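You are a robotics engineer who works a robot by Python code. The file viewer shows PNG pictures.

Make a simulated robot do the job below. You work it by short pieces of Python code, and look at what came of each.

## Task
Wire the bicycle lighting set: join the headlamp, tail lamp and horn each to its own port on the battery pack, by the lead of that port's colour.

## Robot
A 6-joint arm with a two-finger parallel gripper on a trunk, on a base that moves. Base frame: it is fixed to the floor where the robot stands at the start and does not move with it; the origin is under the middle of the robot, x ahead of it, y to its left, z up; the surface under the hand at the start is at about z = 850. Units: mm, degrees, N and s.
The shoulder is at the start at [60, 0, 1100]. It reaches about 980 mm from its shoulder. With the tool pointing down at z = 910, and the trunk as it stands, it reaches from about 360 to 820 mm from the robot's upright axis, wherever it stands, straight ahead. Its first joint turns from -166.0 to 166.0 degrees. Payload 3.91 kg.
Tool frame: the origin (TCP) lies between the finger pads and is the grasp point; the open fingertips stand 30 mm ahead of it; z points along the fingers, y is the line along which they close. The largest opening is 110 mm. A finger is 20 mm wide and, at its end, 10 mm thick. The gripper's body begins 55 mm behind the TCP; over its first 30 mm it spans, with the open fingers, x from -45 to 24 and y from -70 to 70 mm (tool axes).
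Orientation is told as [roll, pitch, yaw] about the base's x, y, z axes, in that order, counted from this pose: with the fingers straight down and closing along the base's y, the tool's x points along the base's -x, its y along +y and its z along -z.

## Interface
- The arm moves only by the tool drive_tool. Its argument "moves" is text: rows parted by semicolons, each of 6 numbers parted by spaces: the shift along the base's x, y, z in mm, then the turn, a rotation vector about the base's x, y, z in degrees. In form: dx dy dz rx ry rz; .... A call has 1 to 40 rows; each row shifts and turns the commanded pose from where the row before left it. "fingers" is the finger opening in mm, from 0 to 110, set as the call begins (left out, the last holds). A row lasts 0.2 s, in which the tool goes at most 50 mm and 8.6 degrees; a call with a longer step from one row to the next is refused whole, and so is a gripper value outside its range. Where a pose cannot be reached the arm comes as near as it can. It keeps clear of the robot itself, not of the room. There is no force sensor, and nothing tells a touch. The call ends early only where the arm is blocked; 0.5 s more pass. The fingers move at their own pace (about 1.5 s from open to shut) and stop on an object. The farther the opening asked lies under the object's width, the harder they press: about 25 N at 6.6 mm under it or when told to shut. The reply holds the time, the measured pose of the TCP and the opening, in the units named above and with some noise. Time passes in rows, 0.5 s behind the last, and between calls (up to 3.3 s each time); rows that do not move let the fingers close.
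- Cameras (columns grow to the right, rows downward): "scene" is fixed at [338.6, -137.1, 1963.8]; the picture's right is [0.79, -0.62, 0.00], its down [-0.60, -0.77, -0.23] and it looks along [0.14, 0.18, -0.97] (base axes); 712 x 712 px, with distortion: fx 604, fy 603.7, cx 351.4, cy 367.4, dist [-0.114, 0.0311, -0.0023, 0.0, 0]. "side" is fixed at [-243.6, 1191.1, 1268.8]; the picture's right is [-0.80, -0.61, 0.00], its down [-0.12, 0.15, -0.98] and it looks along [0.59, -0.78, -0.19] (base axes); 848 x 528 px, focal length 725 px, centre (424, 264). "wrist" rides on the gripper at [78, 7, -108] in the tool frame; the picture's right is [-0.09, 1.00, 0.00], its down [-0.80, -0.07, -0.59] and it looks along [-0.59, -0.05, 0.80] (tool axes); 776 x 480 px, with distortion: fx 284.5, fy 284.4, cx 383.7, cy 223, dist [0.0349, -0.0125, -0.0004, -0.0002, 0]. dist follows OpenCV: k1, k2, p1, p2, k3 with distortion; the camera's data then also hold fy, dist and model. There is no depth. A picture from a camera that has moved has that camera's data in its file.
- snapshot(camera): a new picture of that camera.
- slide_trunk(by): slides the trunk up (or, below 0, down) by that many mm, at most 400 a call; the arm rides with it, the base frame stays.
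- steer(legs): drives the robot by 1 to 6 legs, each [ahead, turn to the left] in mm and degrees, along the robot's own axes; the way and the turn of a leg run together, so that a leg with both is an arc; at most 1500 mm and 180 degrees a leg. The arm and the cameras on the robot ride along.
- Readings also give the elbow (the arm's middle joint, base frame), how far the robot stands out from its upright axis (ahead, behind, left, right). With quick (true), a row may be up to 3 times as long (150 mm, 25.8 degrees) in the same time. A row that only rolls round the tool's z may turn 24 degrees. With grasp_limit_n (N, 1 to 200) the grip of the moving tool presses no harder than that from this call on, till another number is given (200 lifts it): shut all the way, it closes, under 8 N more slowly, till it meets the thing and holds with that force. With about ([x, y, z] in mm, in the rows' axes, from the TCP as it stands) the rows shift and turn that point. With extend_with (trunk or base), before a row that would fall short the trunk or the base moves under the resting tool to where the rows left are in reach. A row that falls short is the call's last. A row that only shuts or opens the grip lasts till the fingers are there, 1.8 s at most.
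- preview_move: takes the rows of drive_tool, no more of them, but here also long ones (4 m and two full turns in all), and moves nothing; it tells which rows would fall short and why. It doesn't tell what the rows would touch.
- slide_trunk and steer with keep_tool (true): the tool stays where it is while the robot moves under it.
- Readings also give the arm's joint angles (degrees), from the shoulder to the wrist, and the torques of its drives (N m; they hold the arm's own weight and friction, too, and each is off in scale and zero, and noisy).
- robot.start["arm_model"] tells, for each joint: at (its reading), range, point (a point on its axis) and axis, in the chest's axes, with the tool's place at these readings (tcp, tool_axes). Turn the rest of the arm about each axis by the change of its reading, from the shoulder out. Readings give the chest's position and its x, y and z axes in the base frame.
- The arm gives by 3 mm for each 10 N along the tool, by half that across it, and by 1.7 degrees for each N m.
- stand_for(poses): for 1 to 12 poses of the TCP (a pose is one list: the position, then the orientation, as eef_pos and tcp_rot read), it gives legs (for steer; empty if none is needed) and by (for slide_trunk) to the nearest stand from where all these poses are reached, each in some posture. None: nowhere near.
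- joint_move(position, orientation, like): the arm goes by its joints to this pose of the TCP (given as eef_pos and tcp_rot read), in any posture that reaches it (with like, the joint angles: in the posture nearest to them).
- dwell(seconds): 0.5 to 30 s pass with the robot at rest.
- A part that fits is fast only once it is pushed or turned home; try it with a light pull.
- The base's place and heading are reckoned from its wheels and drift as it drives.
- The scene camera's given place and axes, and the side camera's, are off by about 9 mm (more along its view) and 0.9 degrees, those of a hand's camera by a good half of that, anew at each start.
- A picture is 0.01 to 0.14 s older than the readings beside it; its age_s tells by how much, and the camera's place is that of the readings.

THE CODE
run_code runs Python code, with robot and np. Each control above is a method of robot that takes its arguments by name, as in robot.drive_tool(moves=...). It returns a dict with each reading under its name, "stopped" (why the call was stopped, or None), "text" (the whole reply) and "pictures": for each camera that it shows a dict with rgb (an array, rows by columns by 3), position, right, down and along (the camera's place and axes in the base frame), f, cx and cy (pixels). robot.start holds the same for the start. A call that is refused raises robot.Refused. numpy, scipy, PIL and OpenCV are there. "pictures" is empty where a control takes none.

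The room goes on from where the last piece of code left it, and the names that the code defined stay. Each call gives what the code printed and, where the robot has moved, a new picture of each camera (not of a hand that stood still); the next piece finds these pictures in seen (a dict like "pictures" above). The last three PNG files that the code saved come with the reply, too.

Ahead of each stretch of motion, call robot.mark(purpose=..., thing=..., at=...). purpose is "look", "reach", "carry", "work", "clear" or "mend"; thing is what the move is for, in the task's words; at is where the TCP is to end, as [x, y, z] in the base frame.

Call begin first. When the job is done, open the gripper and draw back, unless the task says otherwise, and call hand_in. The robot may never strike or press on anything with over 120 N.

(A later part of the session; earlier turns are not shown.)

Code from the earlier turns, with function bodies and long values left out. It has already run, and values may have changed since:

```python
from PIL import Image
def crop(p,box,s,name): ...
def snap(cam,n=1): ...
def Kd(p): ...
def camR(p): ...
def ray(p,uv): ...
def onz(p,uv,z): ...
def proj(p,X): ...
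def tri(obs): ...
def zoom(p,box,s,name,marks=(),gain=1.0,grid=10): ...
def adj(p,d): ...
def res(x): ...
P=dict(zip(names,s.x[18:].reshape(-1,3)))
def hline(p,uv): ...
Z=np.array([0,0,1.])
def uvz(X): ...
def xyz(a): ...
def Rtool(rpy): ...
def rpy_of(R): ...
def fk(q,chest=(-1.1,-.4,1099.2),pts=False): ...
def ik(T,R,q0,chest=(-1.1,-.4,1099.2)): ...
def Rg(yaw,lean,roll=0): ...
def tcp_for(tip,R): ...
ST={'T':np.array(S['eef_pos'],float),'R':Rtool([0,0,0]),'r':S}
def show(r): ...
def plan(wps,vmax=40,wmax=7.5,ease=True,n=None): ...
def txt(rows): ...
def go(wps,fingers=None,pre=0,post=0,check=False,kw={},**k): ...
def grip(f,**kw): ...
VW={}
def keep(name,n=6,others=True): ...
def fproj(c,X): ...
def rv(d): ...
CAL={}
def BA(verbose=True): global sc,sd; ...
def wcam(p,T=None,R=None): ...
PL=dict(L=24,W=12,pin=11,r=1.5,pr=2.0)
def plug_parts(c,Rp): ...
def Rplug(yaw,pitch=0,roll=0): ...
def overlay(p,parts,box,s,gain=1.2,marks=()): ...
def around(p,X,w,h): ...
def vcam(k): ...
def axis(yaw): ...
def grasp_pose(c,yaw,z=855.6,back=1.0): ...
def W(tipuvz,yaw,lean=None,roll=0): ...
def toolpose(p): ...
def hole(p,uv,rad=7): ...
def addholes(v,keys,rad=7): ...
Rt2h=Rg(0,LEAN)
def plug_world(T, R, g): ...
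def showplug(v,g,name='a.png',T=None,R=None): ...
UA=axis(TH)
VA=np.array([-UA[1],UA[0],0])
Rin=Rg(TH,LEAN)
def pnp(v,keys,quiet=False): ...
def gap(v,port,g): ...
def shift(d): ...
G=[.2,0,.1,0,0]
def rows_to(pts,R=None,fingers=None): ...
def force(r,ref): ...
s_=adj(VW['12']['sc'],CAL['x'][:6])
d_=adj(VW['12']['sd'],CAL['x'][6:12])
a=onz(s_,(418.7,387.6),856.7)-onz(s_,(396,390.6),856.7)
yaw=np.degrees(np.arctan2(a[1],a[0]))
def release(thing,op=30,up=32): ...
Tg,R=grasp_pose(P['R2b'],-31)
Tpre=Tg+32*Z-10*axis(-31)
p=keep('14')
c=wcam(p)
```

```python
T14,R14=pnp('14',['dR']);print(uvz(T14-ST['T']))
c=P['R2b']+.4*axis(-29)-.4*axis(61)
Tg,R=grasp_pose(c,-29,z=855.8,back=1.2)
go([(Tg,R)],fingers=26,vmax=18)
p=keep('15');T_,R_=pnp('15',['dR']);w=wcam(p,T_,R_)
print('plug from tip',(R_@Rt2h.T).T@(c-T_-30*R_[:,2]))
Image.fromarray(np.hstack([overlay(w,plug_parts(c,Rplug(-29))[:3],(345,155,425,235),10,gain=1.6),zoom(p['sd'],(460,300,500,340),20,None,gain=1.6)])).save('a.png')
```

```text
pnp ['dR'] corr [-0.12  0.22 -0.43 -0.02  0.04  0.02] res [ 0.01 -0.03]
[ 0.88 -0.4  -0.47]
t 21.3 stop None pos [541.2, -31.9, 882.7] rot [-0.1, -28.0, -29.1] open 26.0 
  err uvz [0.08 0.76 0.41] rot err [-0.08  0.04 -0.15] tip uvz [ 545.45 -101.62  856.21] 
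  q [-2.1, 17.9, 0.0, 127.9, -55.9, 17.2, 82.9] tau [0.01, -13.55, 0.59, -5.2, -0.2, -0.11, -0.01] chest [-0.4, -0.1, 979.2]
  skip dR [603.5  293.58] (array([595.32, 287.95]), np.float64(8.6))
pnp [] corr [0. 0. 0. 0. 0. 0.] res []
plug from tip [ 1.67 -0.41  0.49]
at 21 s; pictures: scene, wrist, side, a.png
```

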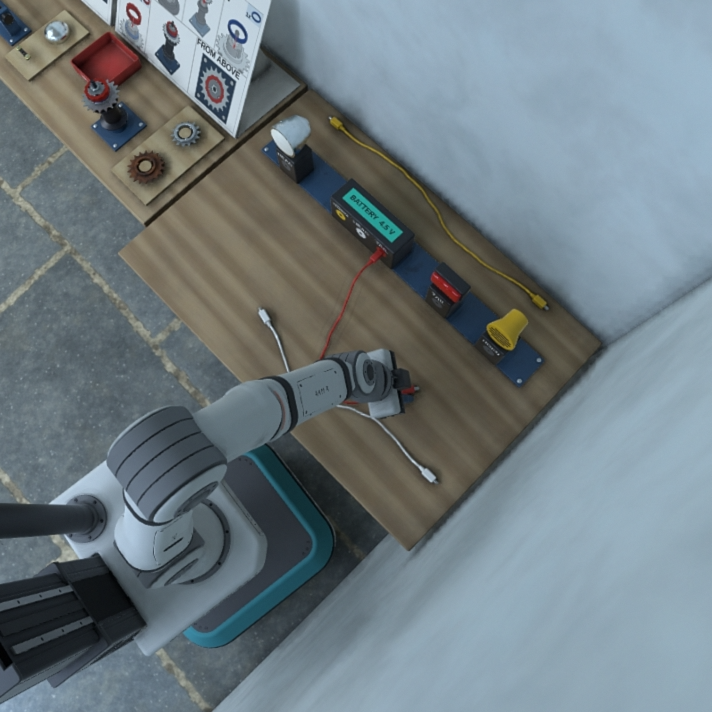

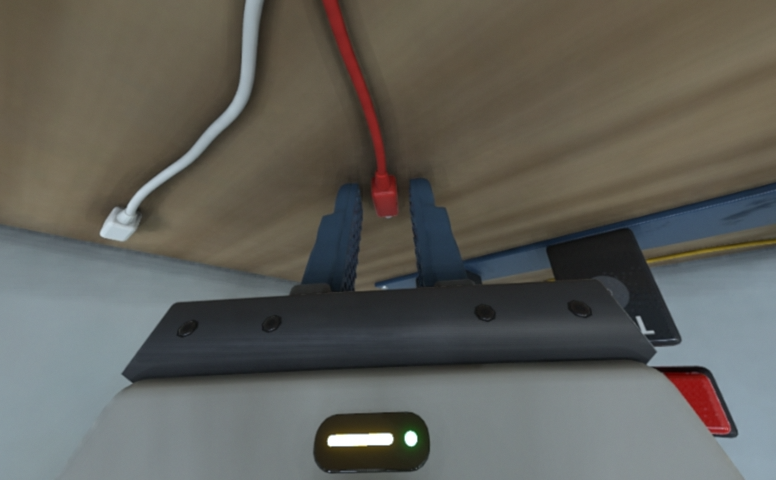

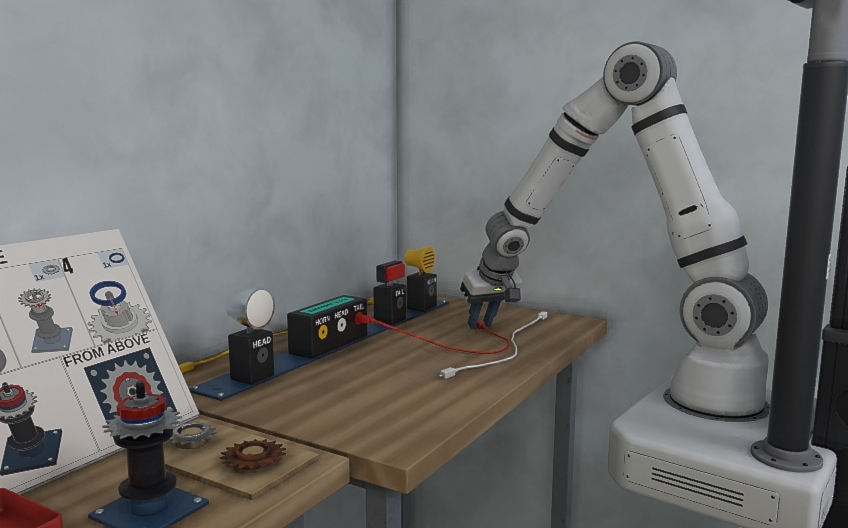

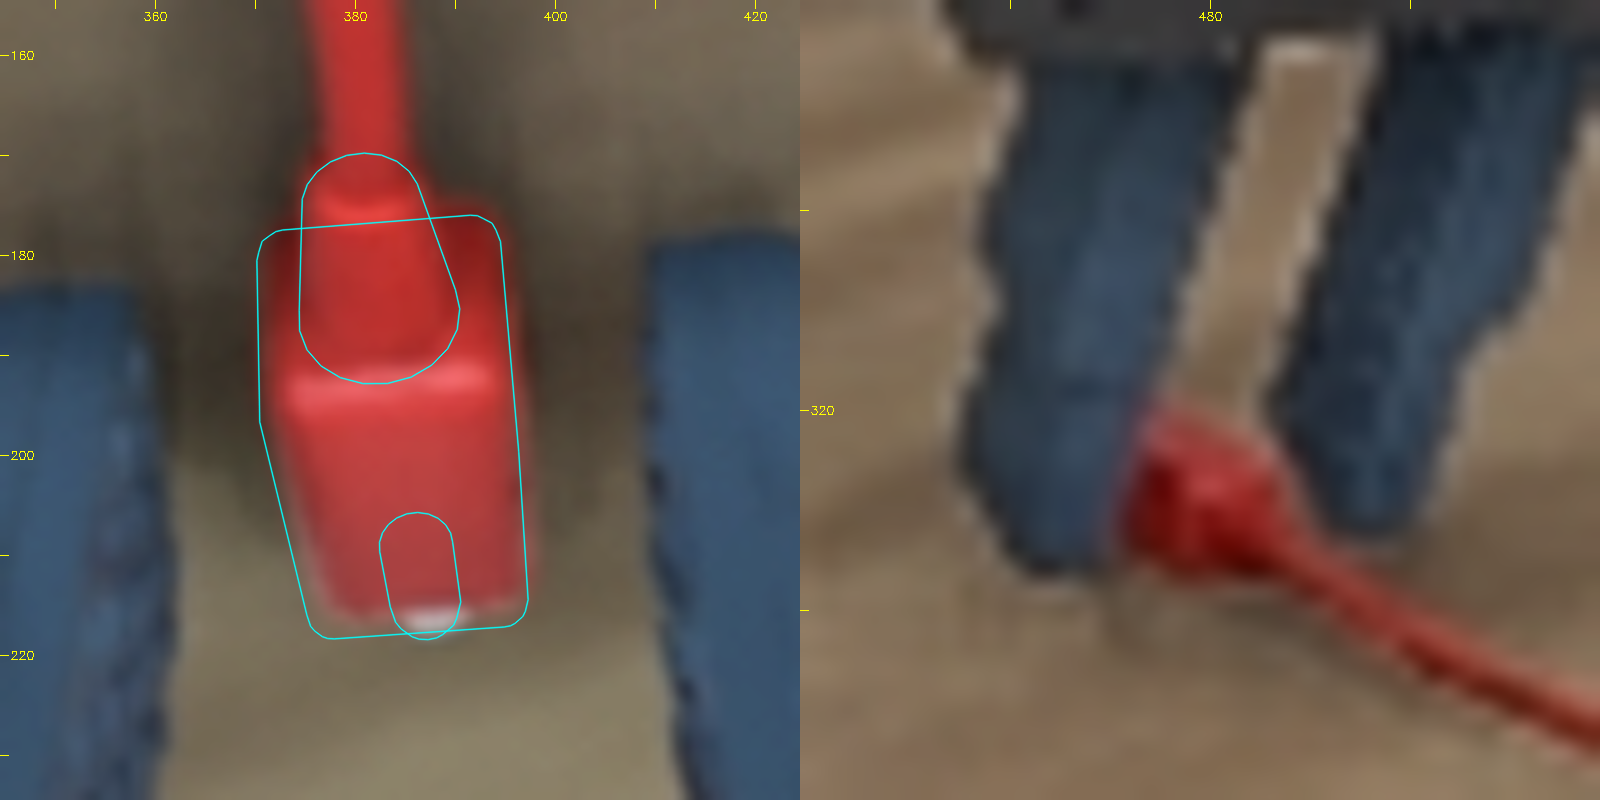

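```python
grip(0)
p=keep('16',n=4)
G=[.8,0,.2,0,0]
def pre_pose(port,g,gp=8):
    tip=P[port]-(gp+PL['L']/2+PL['pin']+g[0])*UA-g[2]*Z-g[1]*VA
    return tcp_for(tip,Rin),Rin
Tp,_=pre_pose('dR',G,9)
robot.mark(purpose='carry',thing='red lead, second plug, to the tail lamp',at=Tp.round(1).tolist())
go([W((556,-100,880),-24),W((615,-48,902),-2),(Tp-14*UA,Rin),(Tp,Rin)],vmax=24,post=1)
keep('17');pnp('17',['bW','dR','dY','bY']);e=gap('17','dR',G);showplug('17',G)
```

```text
t 22.0 stop None pos [541.2, -31.9, 882.5] rot [0.0, -27.8, -28.6] open 11.7 
  err uvz [0.08 0.76 0.21] rot err [0.1  0.18 0.4 ] tip uvz [ 545.48 -101.42  855.96] 
  q [-2.0, 17.9, 0.0, 128.0, -56.0, 16.9, 82.4] tau [0.37, -13.67, 0.34, -5.29, -0.1, -0.09, 0.0] chest [-0.3, -0.1, 979.2]
t 24.1 stop None pos [648.1, 45.0, 925.1] rot [0.0, -27.8, 6.6] open 11.7 
  err uvz [-0.23  1.37 -1.22] rot err [-0.02  0.2  -0.09] tip uvz [663.   -29.14 898.56] 
  q [-4.0, 24.0, 0.0, 108.9, 3.6, 19.4, -5.7] tau [1.02, -17.29, 0.49, -6.33, 0.18, -0.64, -0.02] chest [-0.2, -0.1, 979.2]
pnp ['bW', 'dR', 'dY'] corr [-0.2   0.1  -0.19 -0.12 -0.01  0.1 ] res [ 0.01 -0.07 -0.01  0.05  0.01  0.01]
pin tip - hole (in, left, up) [-9.3   1.44 -2.02] axis yaw,pitch [ 0.  -0.1] tool-cmd [-0.26  1.49 -1.96]
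at 24 s; pictures: scene, wrist, side, a.png
```

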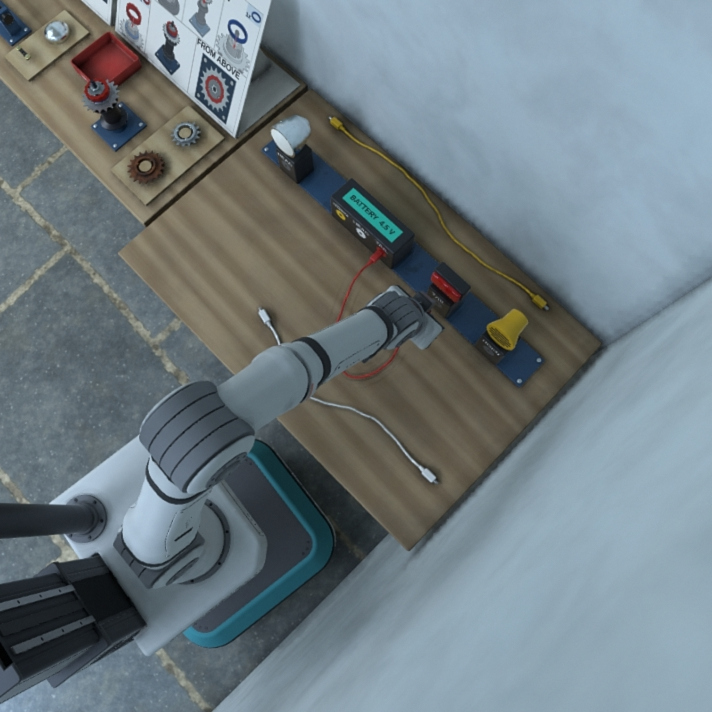

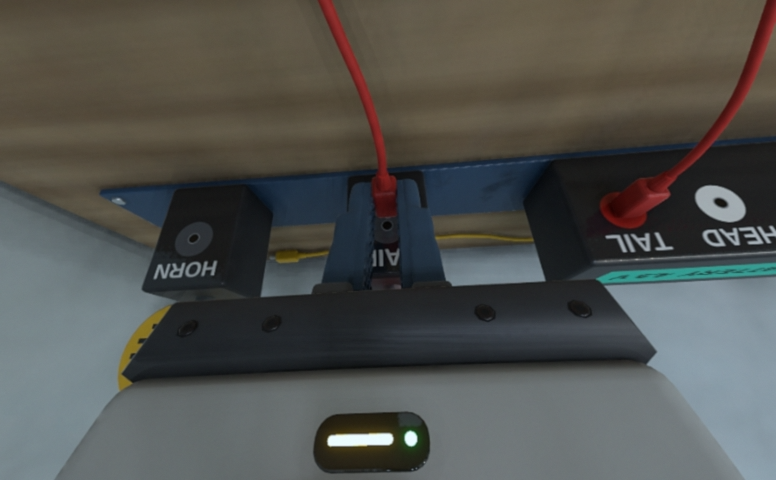

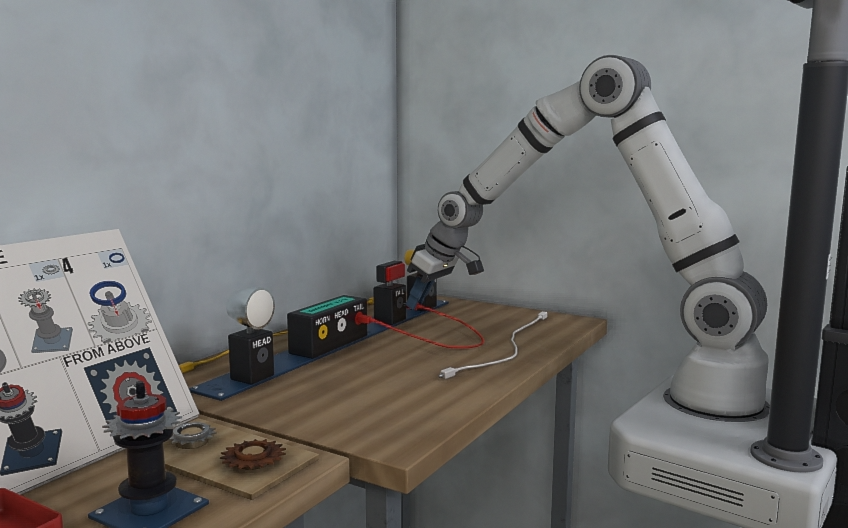

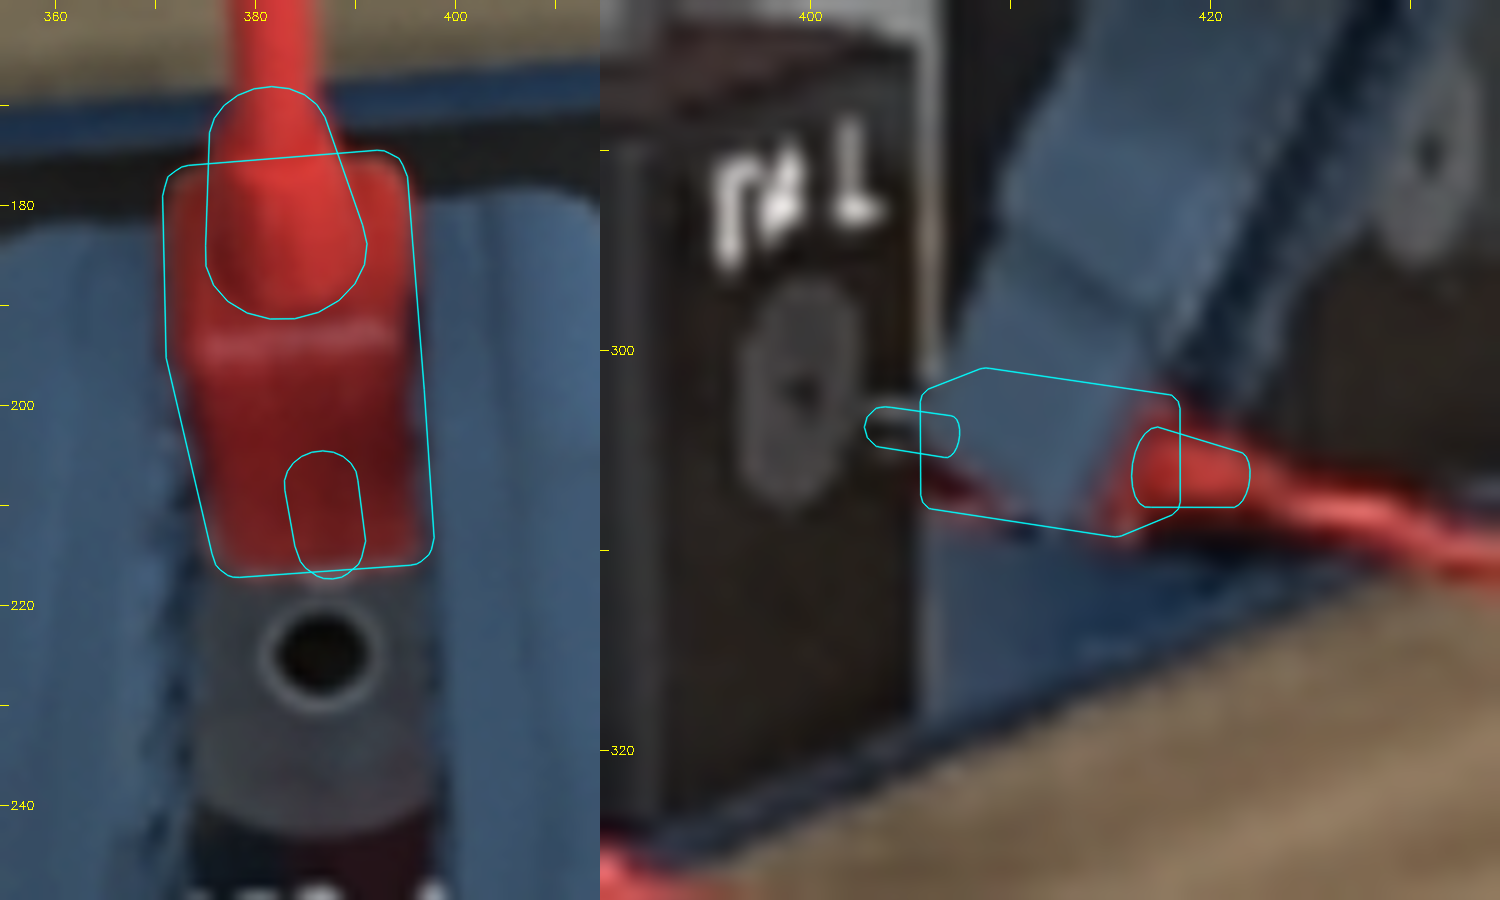

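```python
AIM=np.array([0,-.2,-.3])
def approach(e,gp=2.0,k=.85):
    d=AIM-e;d[1:]*=k;d[0]-=gp
    rows_to([shift(d*np.array([.55,.8,.8])),shift(d),shift(d)])
approach(e)
keep('18');pnp('18',['bW','dY']);e=gap('18','dR',G);showplug('18',G)
```

```text
t 25.0 stop None pos [655.5, 44.2, 926.7] rot [-0.1, -27.8, 6.6] open 11.7 
  err uvz [-0.27  1.11 -1.08] rot err [-0.11  0.19 -0.13] tip uvz [670.26 -30.83 900.16] 
  q [-3.8, 24.7, 0.0, 107.1, 3.5, 20.4, -5.7] tau [0.1, -17.46, 0.48, -6.37, -0.04, -0.63, 0.03] chest [-0.3, -0.1, 979.2]
pnp ['bW', 'dY'] corr [ 0.08 -0.39 -0.75 -0.08  0.   -0.01] res [-0.02 -0.03 -0.   -0.  ]
pin tip - hole (in, left, up) [-1.41 -0.19  0.73] axis yaw,pitch [-0.12 -0.16] tool-cmd [ 0.36  1.35 -0.63]
at 25 s; pictures: scene, wrist, side, a.png
```

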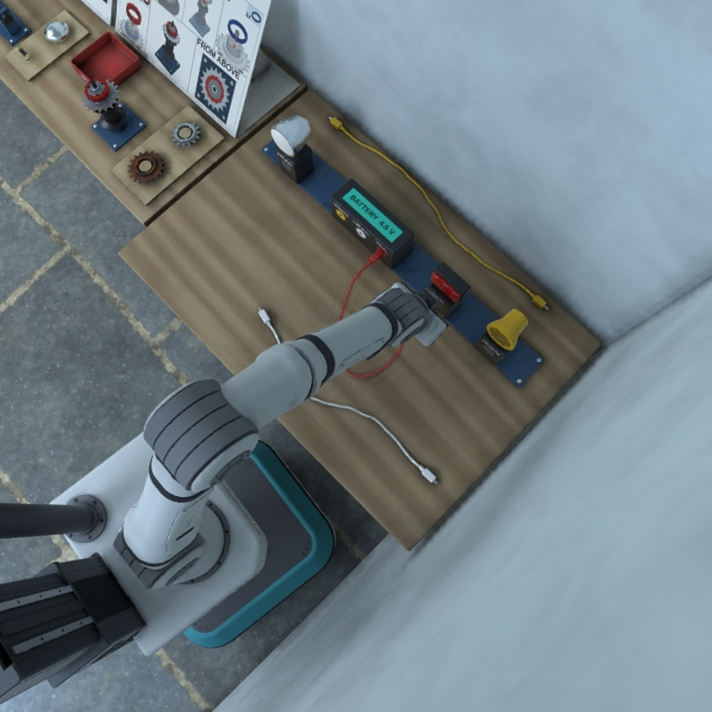

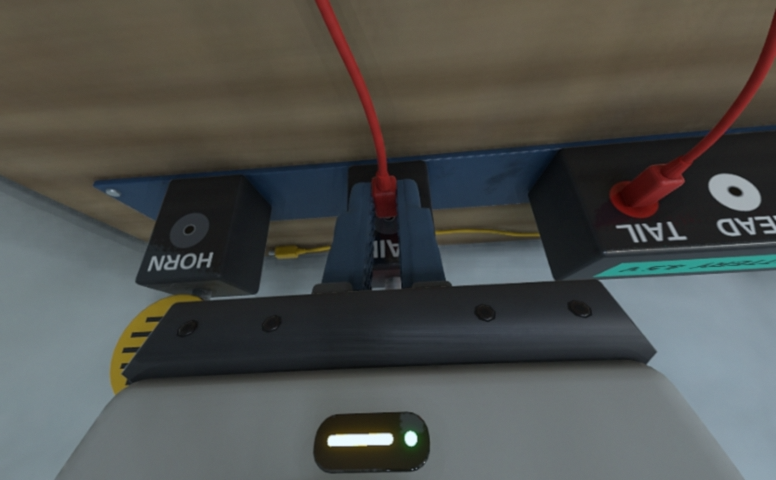

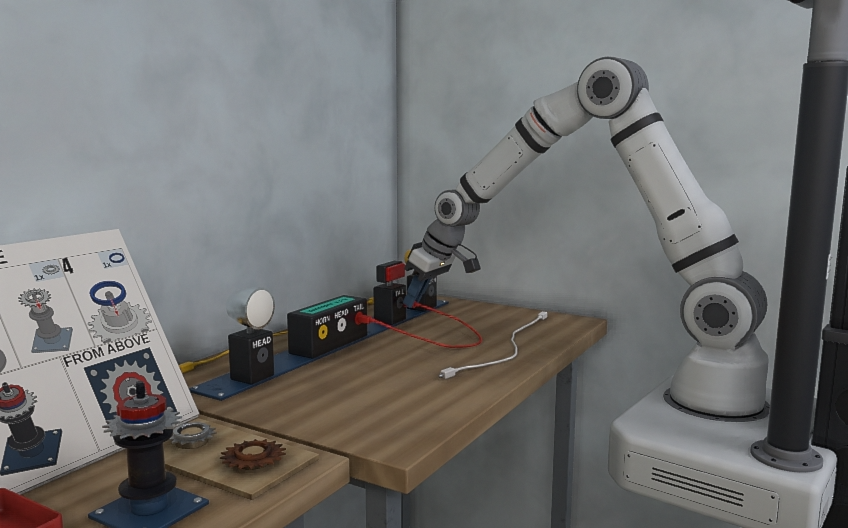

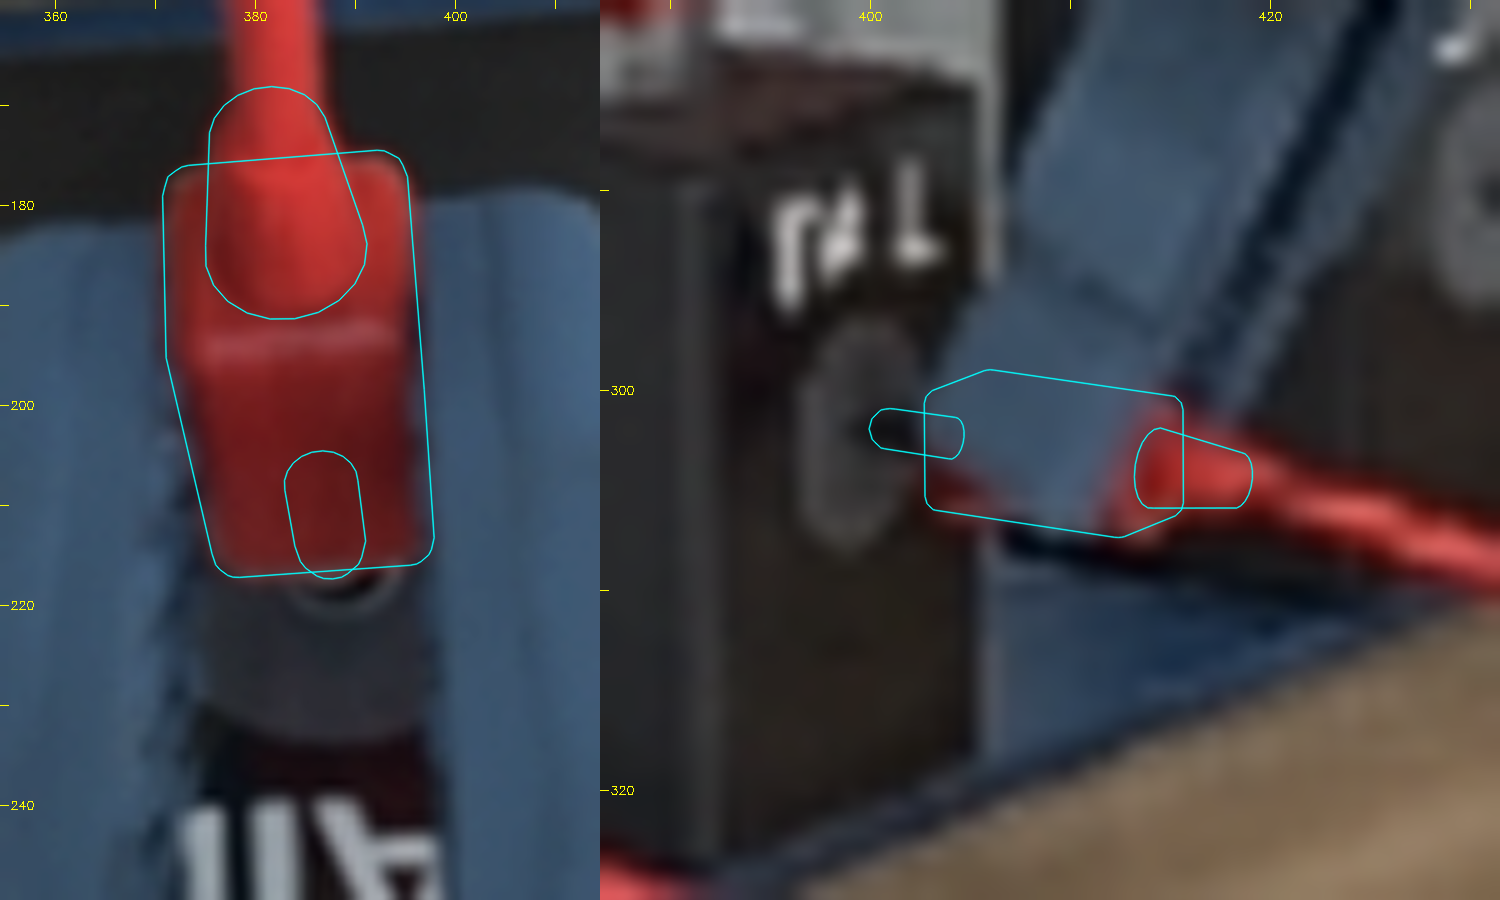

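```python
NV=[18]
def nxt(n=5):
    NV[0]+=1;v=str(NV[0]);keep(v,n=n);return v
def insert(port,e,keys,g,thing):
    ref=ST['r'];d=(AIM-e)*np.array([0,.8,.8]);base=shift(d);depth=lambda x:base+(x-e[0])*UA
    robot.mark(purpose='work',thing=thing,at=depth(10.4).round(1).tolist())
    rows_to([depth(e[0]+.8),depth(1.5),depth(4),depth(6.5)])
    v=nxt();pnp(v,keys,True);e2=gap(v,port,g);F=force(ST['r'],ref)
    if e2[0]<3.0: print('NOT ENTERED');showplug(v,g);return False,ref
    rows_to([depth(10.5),depth(14.5),depth(17.3),depth(17.3)])
    v=nxt();pnp(v,keys,True);e3=gap(v,port,g);F=force(ST['r'],ref);showplug(v,g)
    return e3,ref
e3,ref=insert('dR',e,['bW','dY'],G,'push the red plug into the tail lamp')
```

```text
t 26.3 stop None pos [661.3, 44.6, 926.3] rot [0.0, -27.7, 6.6] open 11.7 
  err uvz [-2.37  0.83 -0.66] rot err [-0.03  0.3  -0.09] tip uvz [676.02 -31.04 899.74] 
  q [-3.9, 25.5, 0.0, 106.0, 3.8, 20.9, -6.0] tau [1.13, -18.67, 0.73, -9.27, 0.14, -1.9, -0.04] chest [-0.7, -0.1, 979.1]
pin tip - hole (in, left, up) [ 3.77  0.27 -0.06] axis yaw,pitch [ 0.06 -0.24] tool-cmd [-2.33  1.64 -0.55]
force by the tool (in, left, up) [ 5.29 -1.16  1.43]
t 27.2 stop None pos [667.9, 46.4, 925.9] rot [0.0, -27.2, 6.8] open 11.7 
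  err uvz [-6.41  1.84 -1.06] rot err [-0.09  0.79  0.11] tip uvz [682.55 -29.95 899.22] 
  q [-3.9, 26.6, 0.0, 104.2, 3.7, 22.2, -6.0] tau [0.89, -18.58, 0.62, -13.47, 0.18, -4.15, 0.01] chest [-1.0, -1.2, 979.5]
pin tip - hole (in, left, up) [ 9.8   0.14 -0.19] axis yaw,pitch [ 0.21 -0.74] tool-cmd [-6.87  1.38 -0.35]
force by the tool (in, left, up) [16.93 -1.27 -0.28]
at 27 s; pictures: scene, wrist, side, a.png
```

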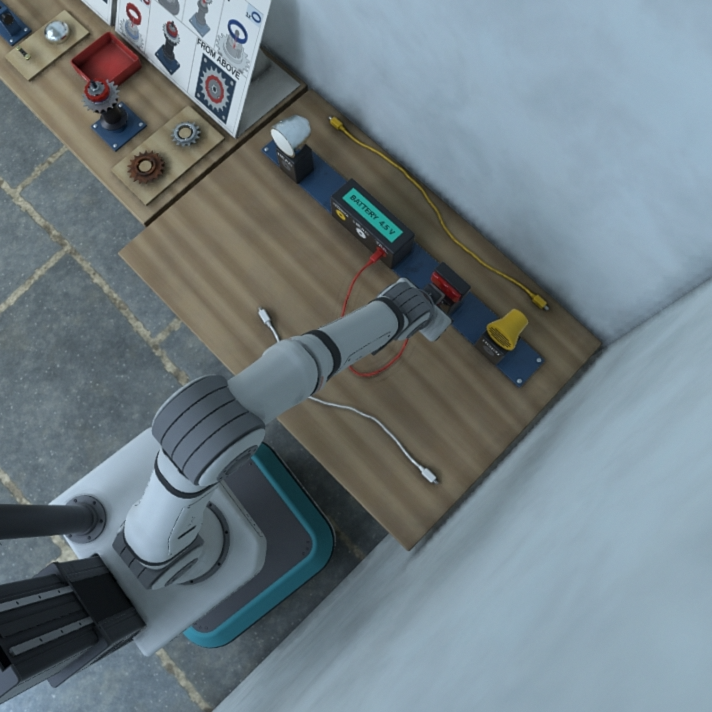

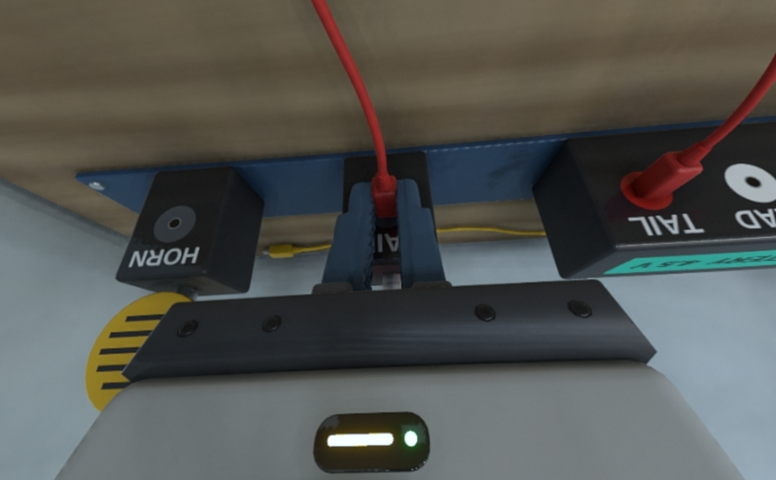

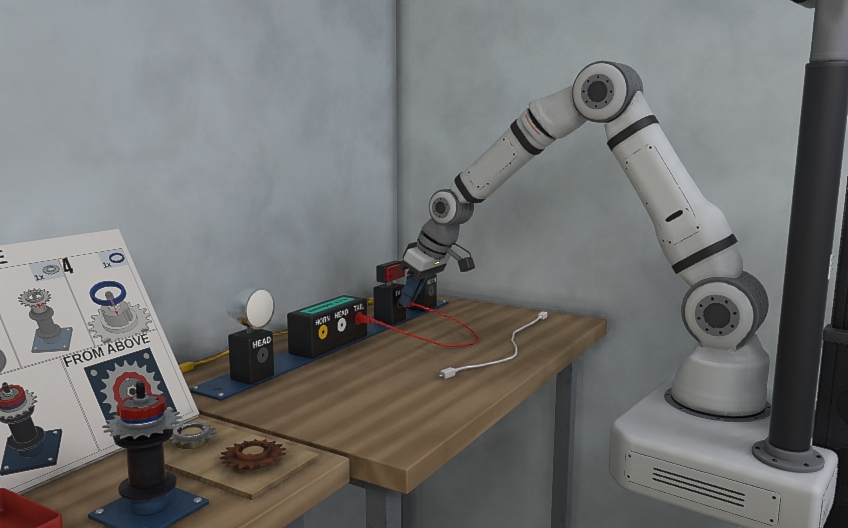

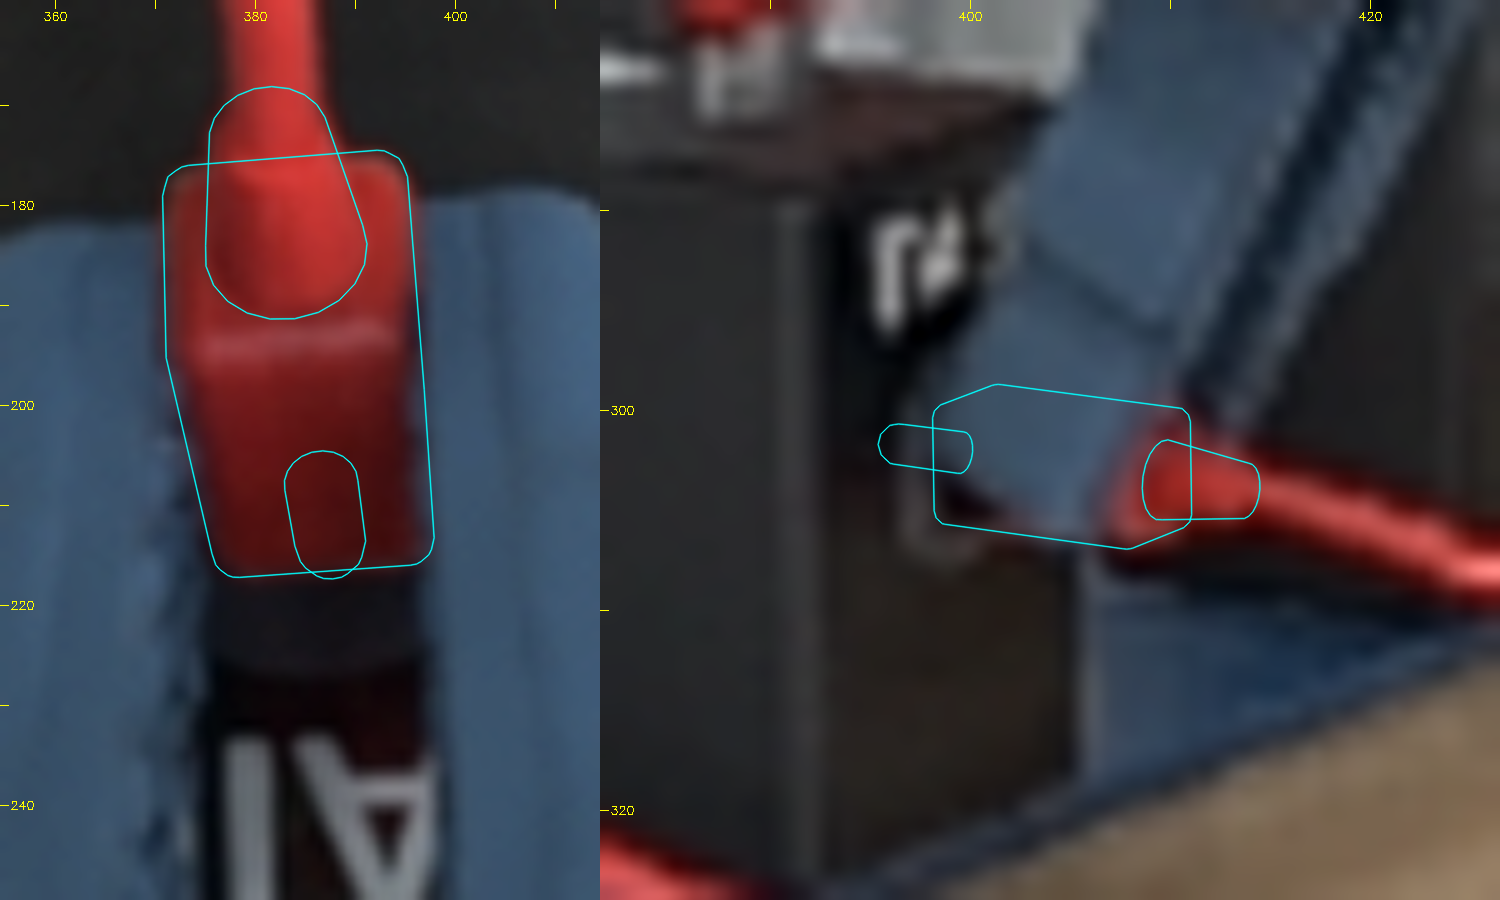

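```python
def tug(port,keys,g,ref,thing,extra=1.3):
    v=str(NV[0]);lag=-(VW[v]['pnp'][0]-ST['T'])@UA;b=lag+extra
    robot.mark(purpose='work',thing=thing,at=shift([-b,0,0]).round(1).tolist())
    rows_to([shift([-.6*b,0,0]),shift([-b,0,0]),shift([-b,0,0])])
    v=nxt();pnp(v,keys,True);e=gap(v,port,g);force(ST['r'],ref);return e
tug('dR',['bW','dY'],G,ref,'try the red plug with a light pull')
p=VW[str(NV[0])];s_=adj(p['sc'],CAL['x'][:6]);d_=adj(p['sd'],CAL['x'][6:12])
c=onz(s_,(264.5,316.3),856.7);print(uvz(c))
Image.fromarray(np.vstack([np.hstack([overlay(k,plug_parts(cc,Rplug(yaw))[:3],around(k,cc,40,40),12) for k in (s_,d_)]) for cc,yaw in [(P['W2'],-82),(c,80)]])).save('a.png')
```

```text
t 27.9 stop None pos [667.5, 46.3, 925.4] rot [0.1, -28.0, 6.7] open 11.7 
  err uvz [ 1.35  1.81 -1.56] rot err [0.09 0.01 0.06] tip uvz [682.51 -29.98 898.91] 
  q [-3.8, 26.0, 0.0, 105.3, 4.1, 20.8, -6.4] tau [1.69, -18.19, 0.52, -7.12, -0.1, -0.76, 0.01] chest [0.9, 1.1, 979.7]
pin tip - hole (in, left, up) [ 9.77  0.16 -0.08] axis yaw,pitch [0.15 0.06] tool-cmd [ 0.9   1.46 -0.76]
force by the tool (in, left, up) [-0.4  -2.18  1.6 ]
[454.87 190.56 856.7 ]
at 28 s; pictures: scene, wrist, side, a.png
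```

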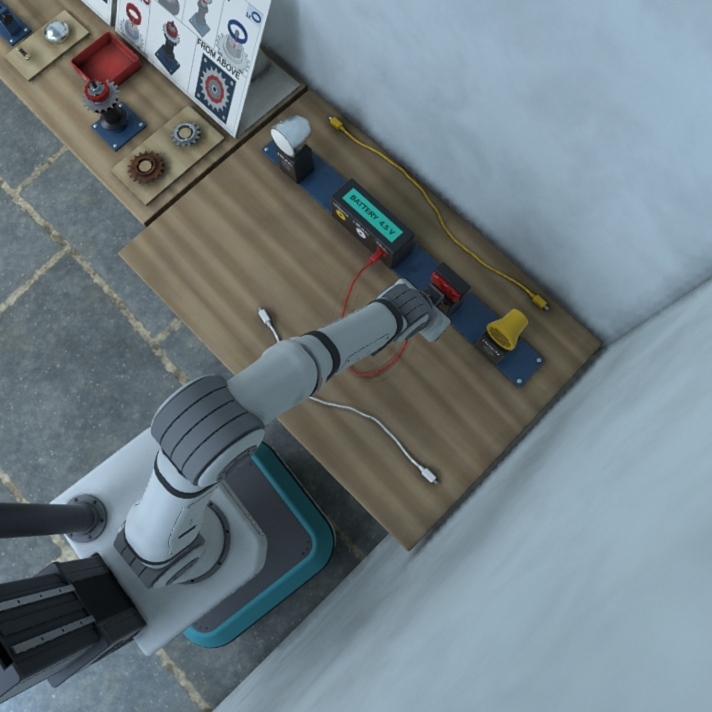

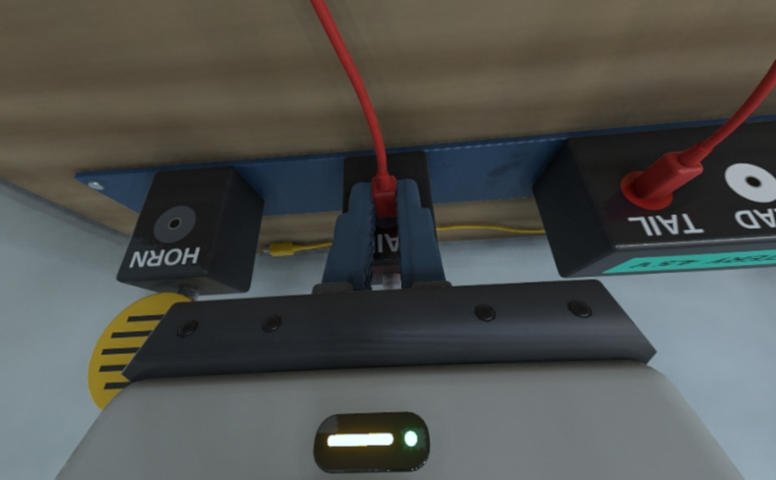

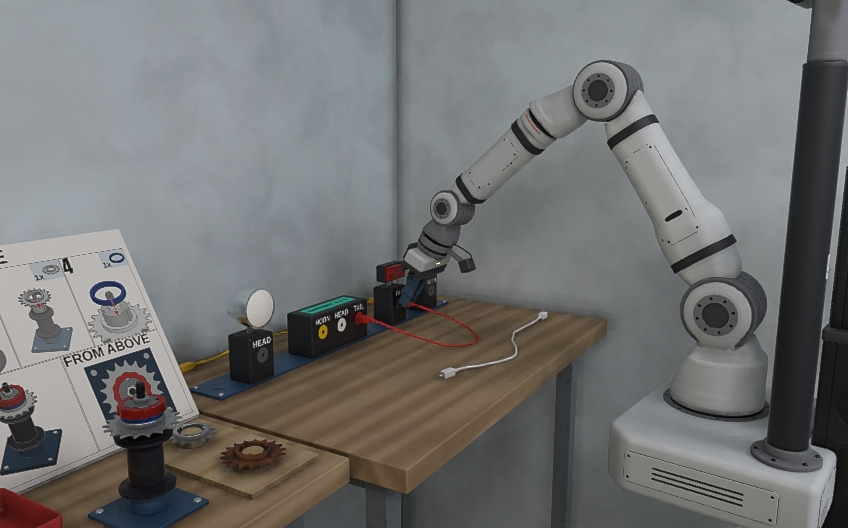

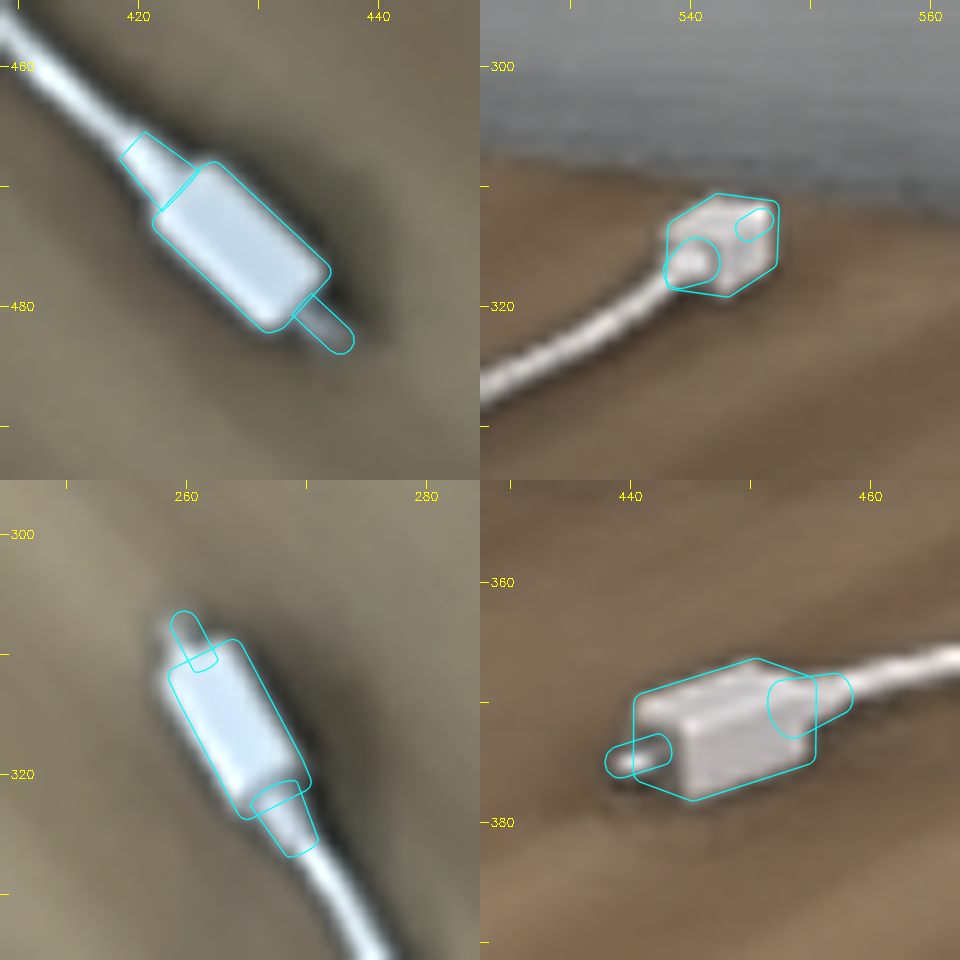

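```python
rows_to([shift([-1.3,0,0])])
v=nxt();pnp(v,['bW','dY'],True);e=gap(v,'dR',G);F=force(ST['r'],ref)
def showtable(v,c,yaw,keys=(),name='a.png'):
    p=VW[v];T_,R_=pnp(v,keys,True);w=wcam(p,T_,R_);d_=adj(p['sd'],CAL['x'][6:12])
    print('plug from tip',(R_@Rt2h.T).T@(c-T_-30*R_[:,2]),'tool-cmd',uvz(T_-p['Tc']))
    parts=plug_parts(c,Rplug(yaw))[:3]
    Image.fromarray(np.hstack([overlay(w,parts,around(w,c,80,80),10,gain=1.25),overlay(d_,parts,around(d_,c,40,40),20,gain=1.4)])).save(name)
if e[0]>9.4:
    release('red plug in the tail lamp')
    nxt(3)
    Tg,R=grasp_pose(P['W2'],-82);Tpre=Tg+30*Z-10*axis(-82)
    robot.mark(purpose='reach',thing='white lead, first plug',at=Tg.round(1).tolist())
    go([W((570,-130,935),-35),(Tpre,R)],vmax=42)
    v=nxt();showtable(v,P['W2'],-82)
```

```text
t 28.3 stop None pos [666.9, 45.7, 927.0] rot [0.2, -28.2, 6.7] open 11.7 
  err uvz [1.98 1.28 0.04] rot err [ 0.2  -0.18  0.11] tip uvz [681.94 -30.45 900.56] 
  q [-3.8, 25.9, 0.0, 105.5, 4.5, 20.5, -6.8] tau [1.68, -18.83, 0.32, -5.59, -0.21, 0.09, 0.05] chest [1.1, 1.2, 979.8]
pin tip - hole (in, left, up) [ 9.73  0.28 -0.  ] axis yaw,pitch [0.16 0.31] tool-cmd [ 2.04  1.56 -0.85]
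force by the tool (in, left, up) [-5.41 -2.21  3.16]
t 30.2 stop None pos [650.8, 42.9, 956.1] rot [-0.2, -27.9, 6.8] open 30.1 
  err uvz [0.69 0.38 0.89] rot err [-0.19  0.08  0.02] tip uvz [665.49 -31.59 929.59] 
  q [-3.8, 21.6, 0.0, 106.9, 3.0, 23.6, -5.4] tau [0.03, -15.62, 0.37, -6.98, -0.04, -0.45, 0.02] chest [0.5, 0.9, 979.8]
t 33.4 stop None pos [480.7, -163.5, 913.1] rot [0.0, -28.4, -81.9] open 30.1 
  err uvz [0.26 0.01 1.01] rot err [-0.4  -0.06  0.1 ] tip uvz [ 459.32 -231.48  886.71] 
  q [9.4, 15.9, 0.0, 124.3, -44.9, 39.7, 107.7] tau [0.86, -12.92, 0.49, -5.01, -0.42, 0.08, 0.0] chest [0.5, 1.0, 979.8]
plug from tip [ 10.03   0.38 -30.15] tool-cmd [-0.49 -0.59  1.27]
at 33 s; pictures: scene, wrist, side, a.png
```

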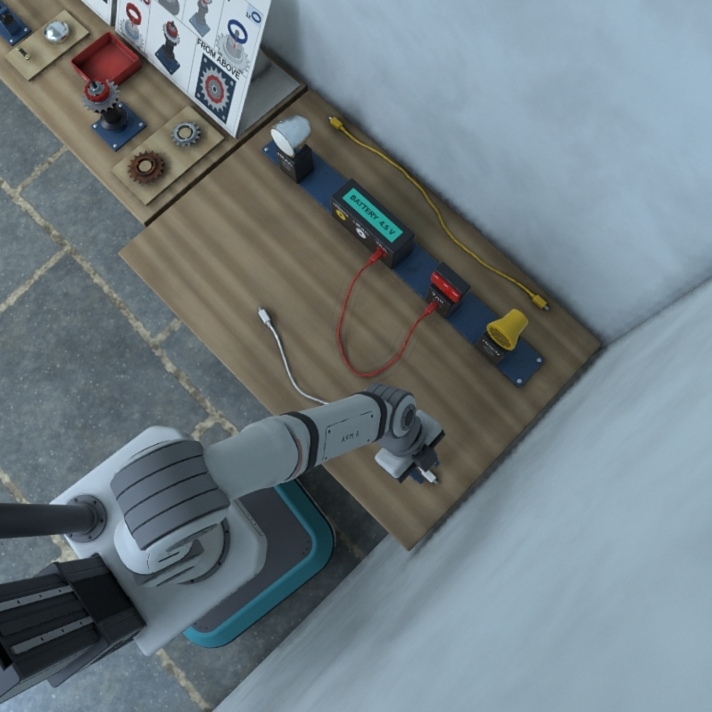

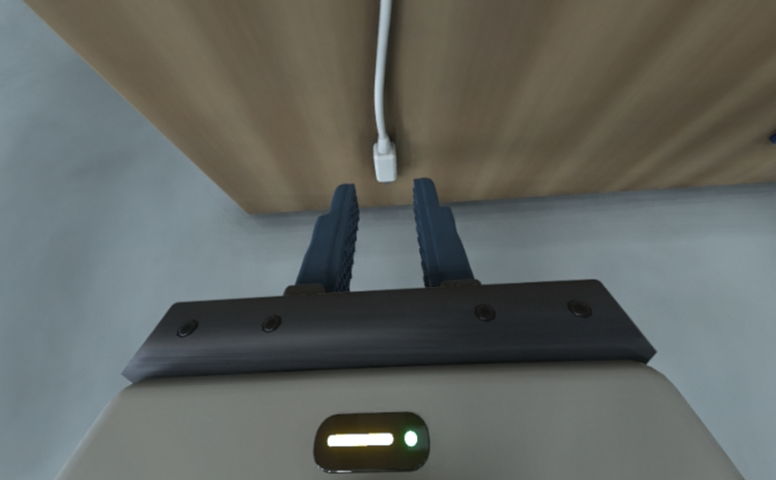

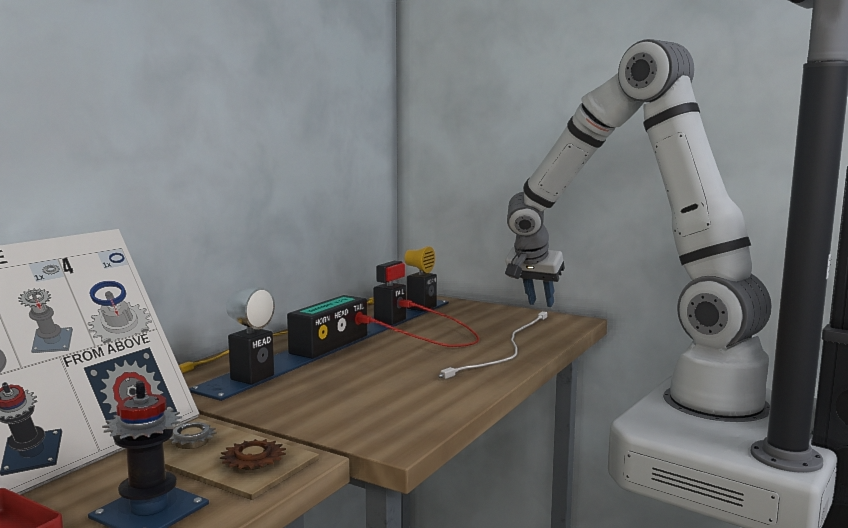

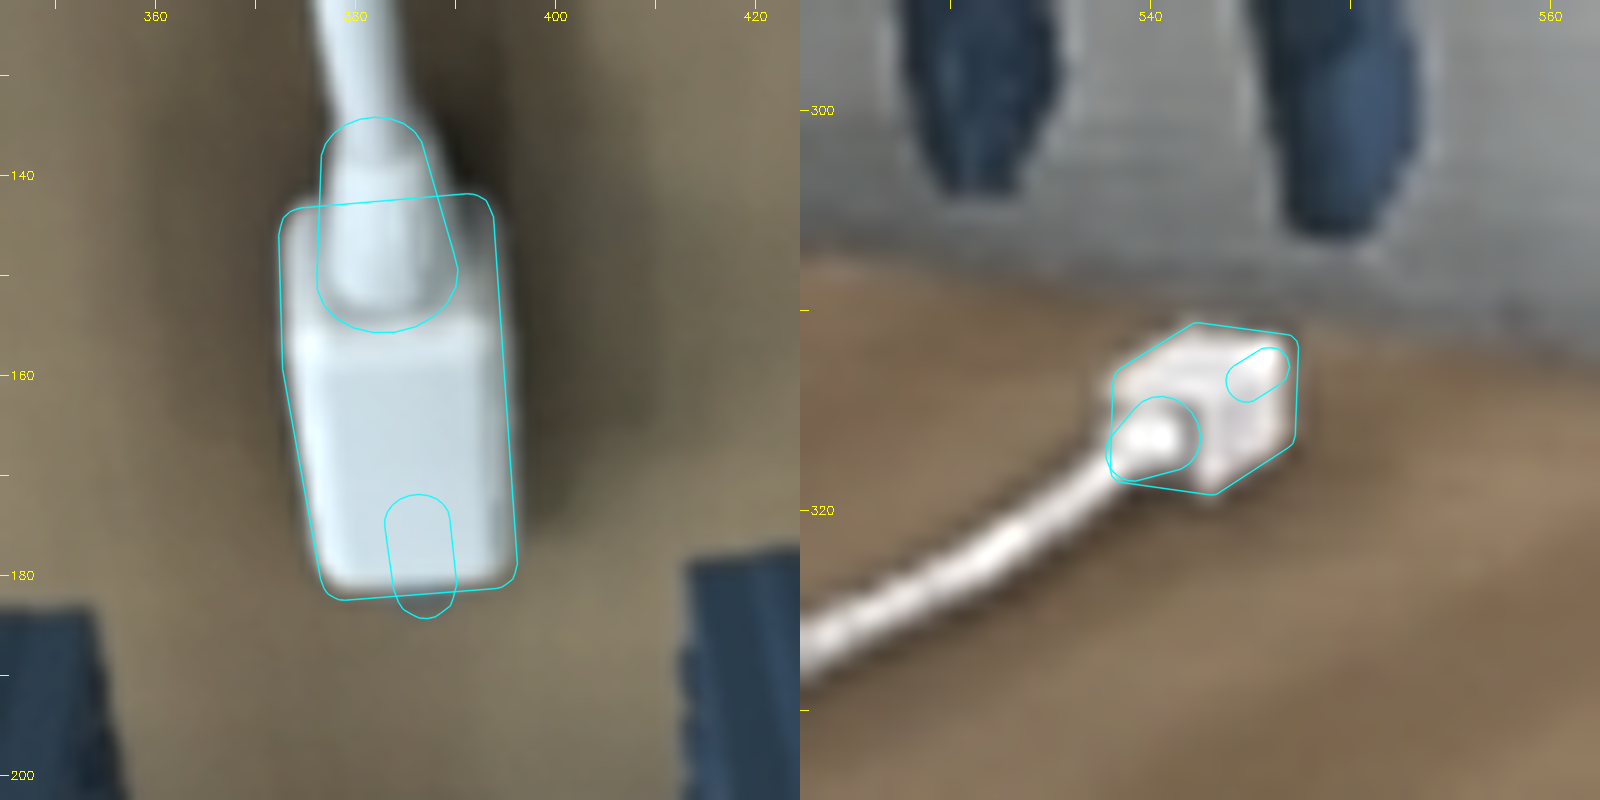

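```python
c=P['W2']-.6*axis(-82)
Tg,R=grasp_pose(c,-82.3,z=855.3,back=1.0)
go([(Tg,R)],fingers=26,vmax=18)
v=nxt();showtable(v,c,-82.3)
```

```text
t 34.4 stop None pos [480.1, -171.1, 881.0] rot [0.1, -28.3, -82.3] open 25.9 
  err uvz [-1.52  1.92 -0.79] rot err [-0.29 -0.13  0.05] tip uvz [ 457.81 -238.92  854.59] 
  q [10.5, 19.9, 0.0, 125.2, -49.6, 36.3, 113.0] tau [0.47, -13.09, 0.57, -4.81, -0.26, 0.02, -0.01] chest [0.4, 0.9, 979.8]
plug from tip [1.07 2.53 1.34] tool-cmd [-2.54  0.2   0.14]
at 34 s; pictures: scene, wrist, side, a.png
```

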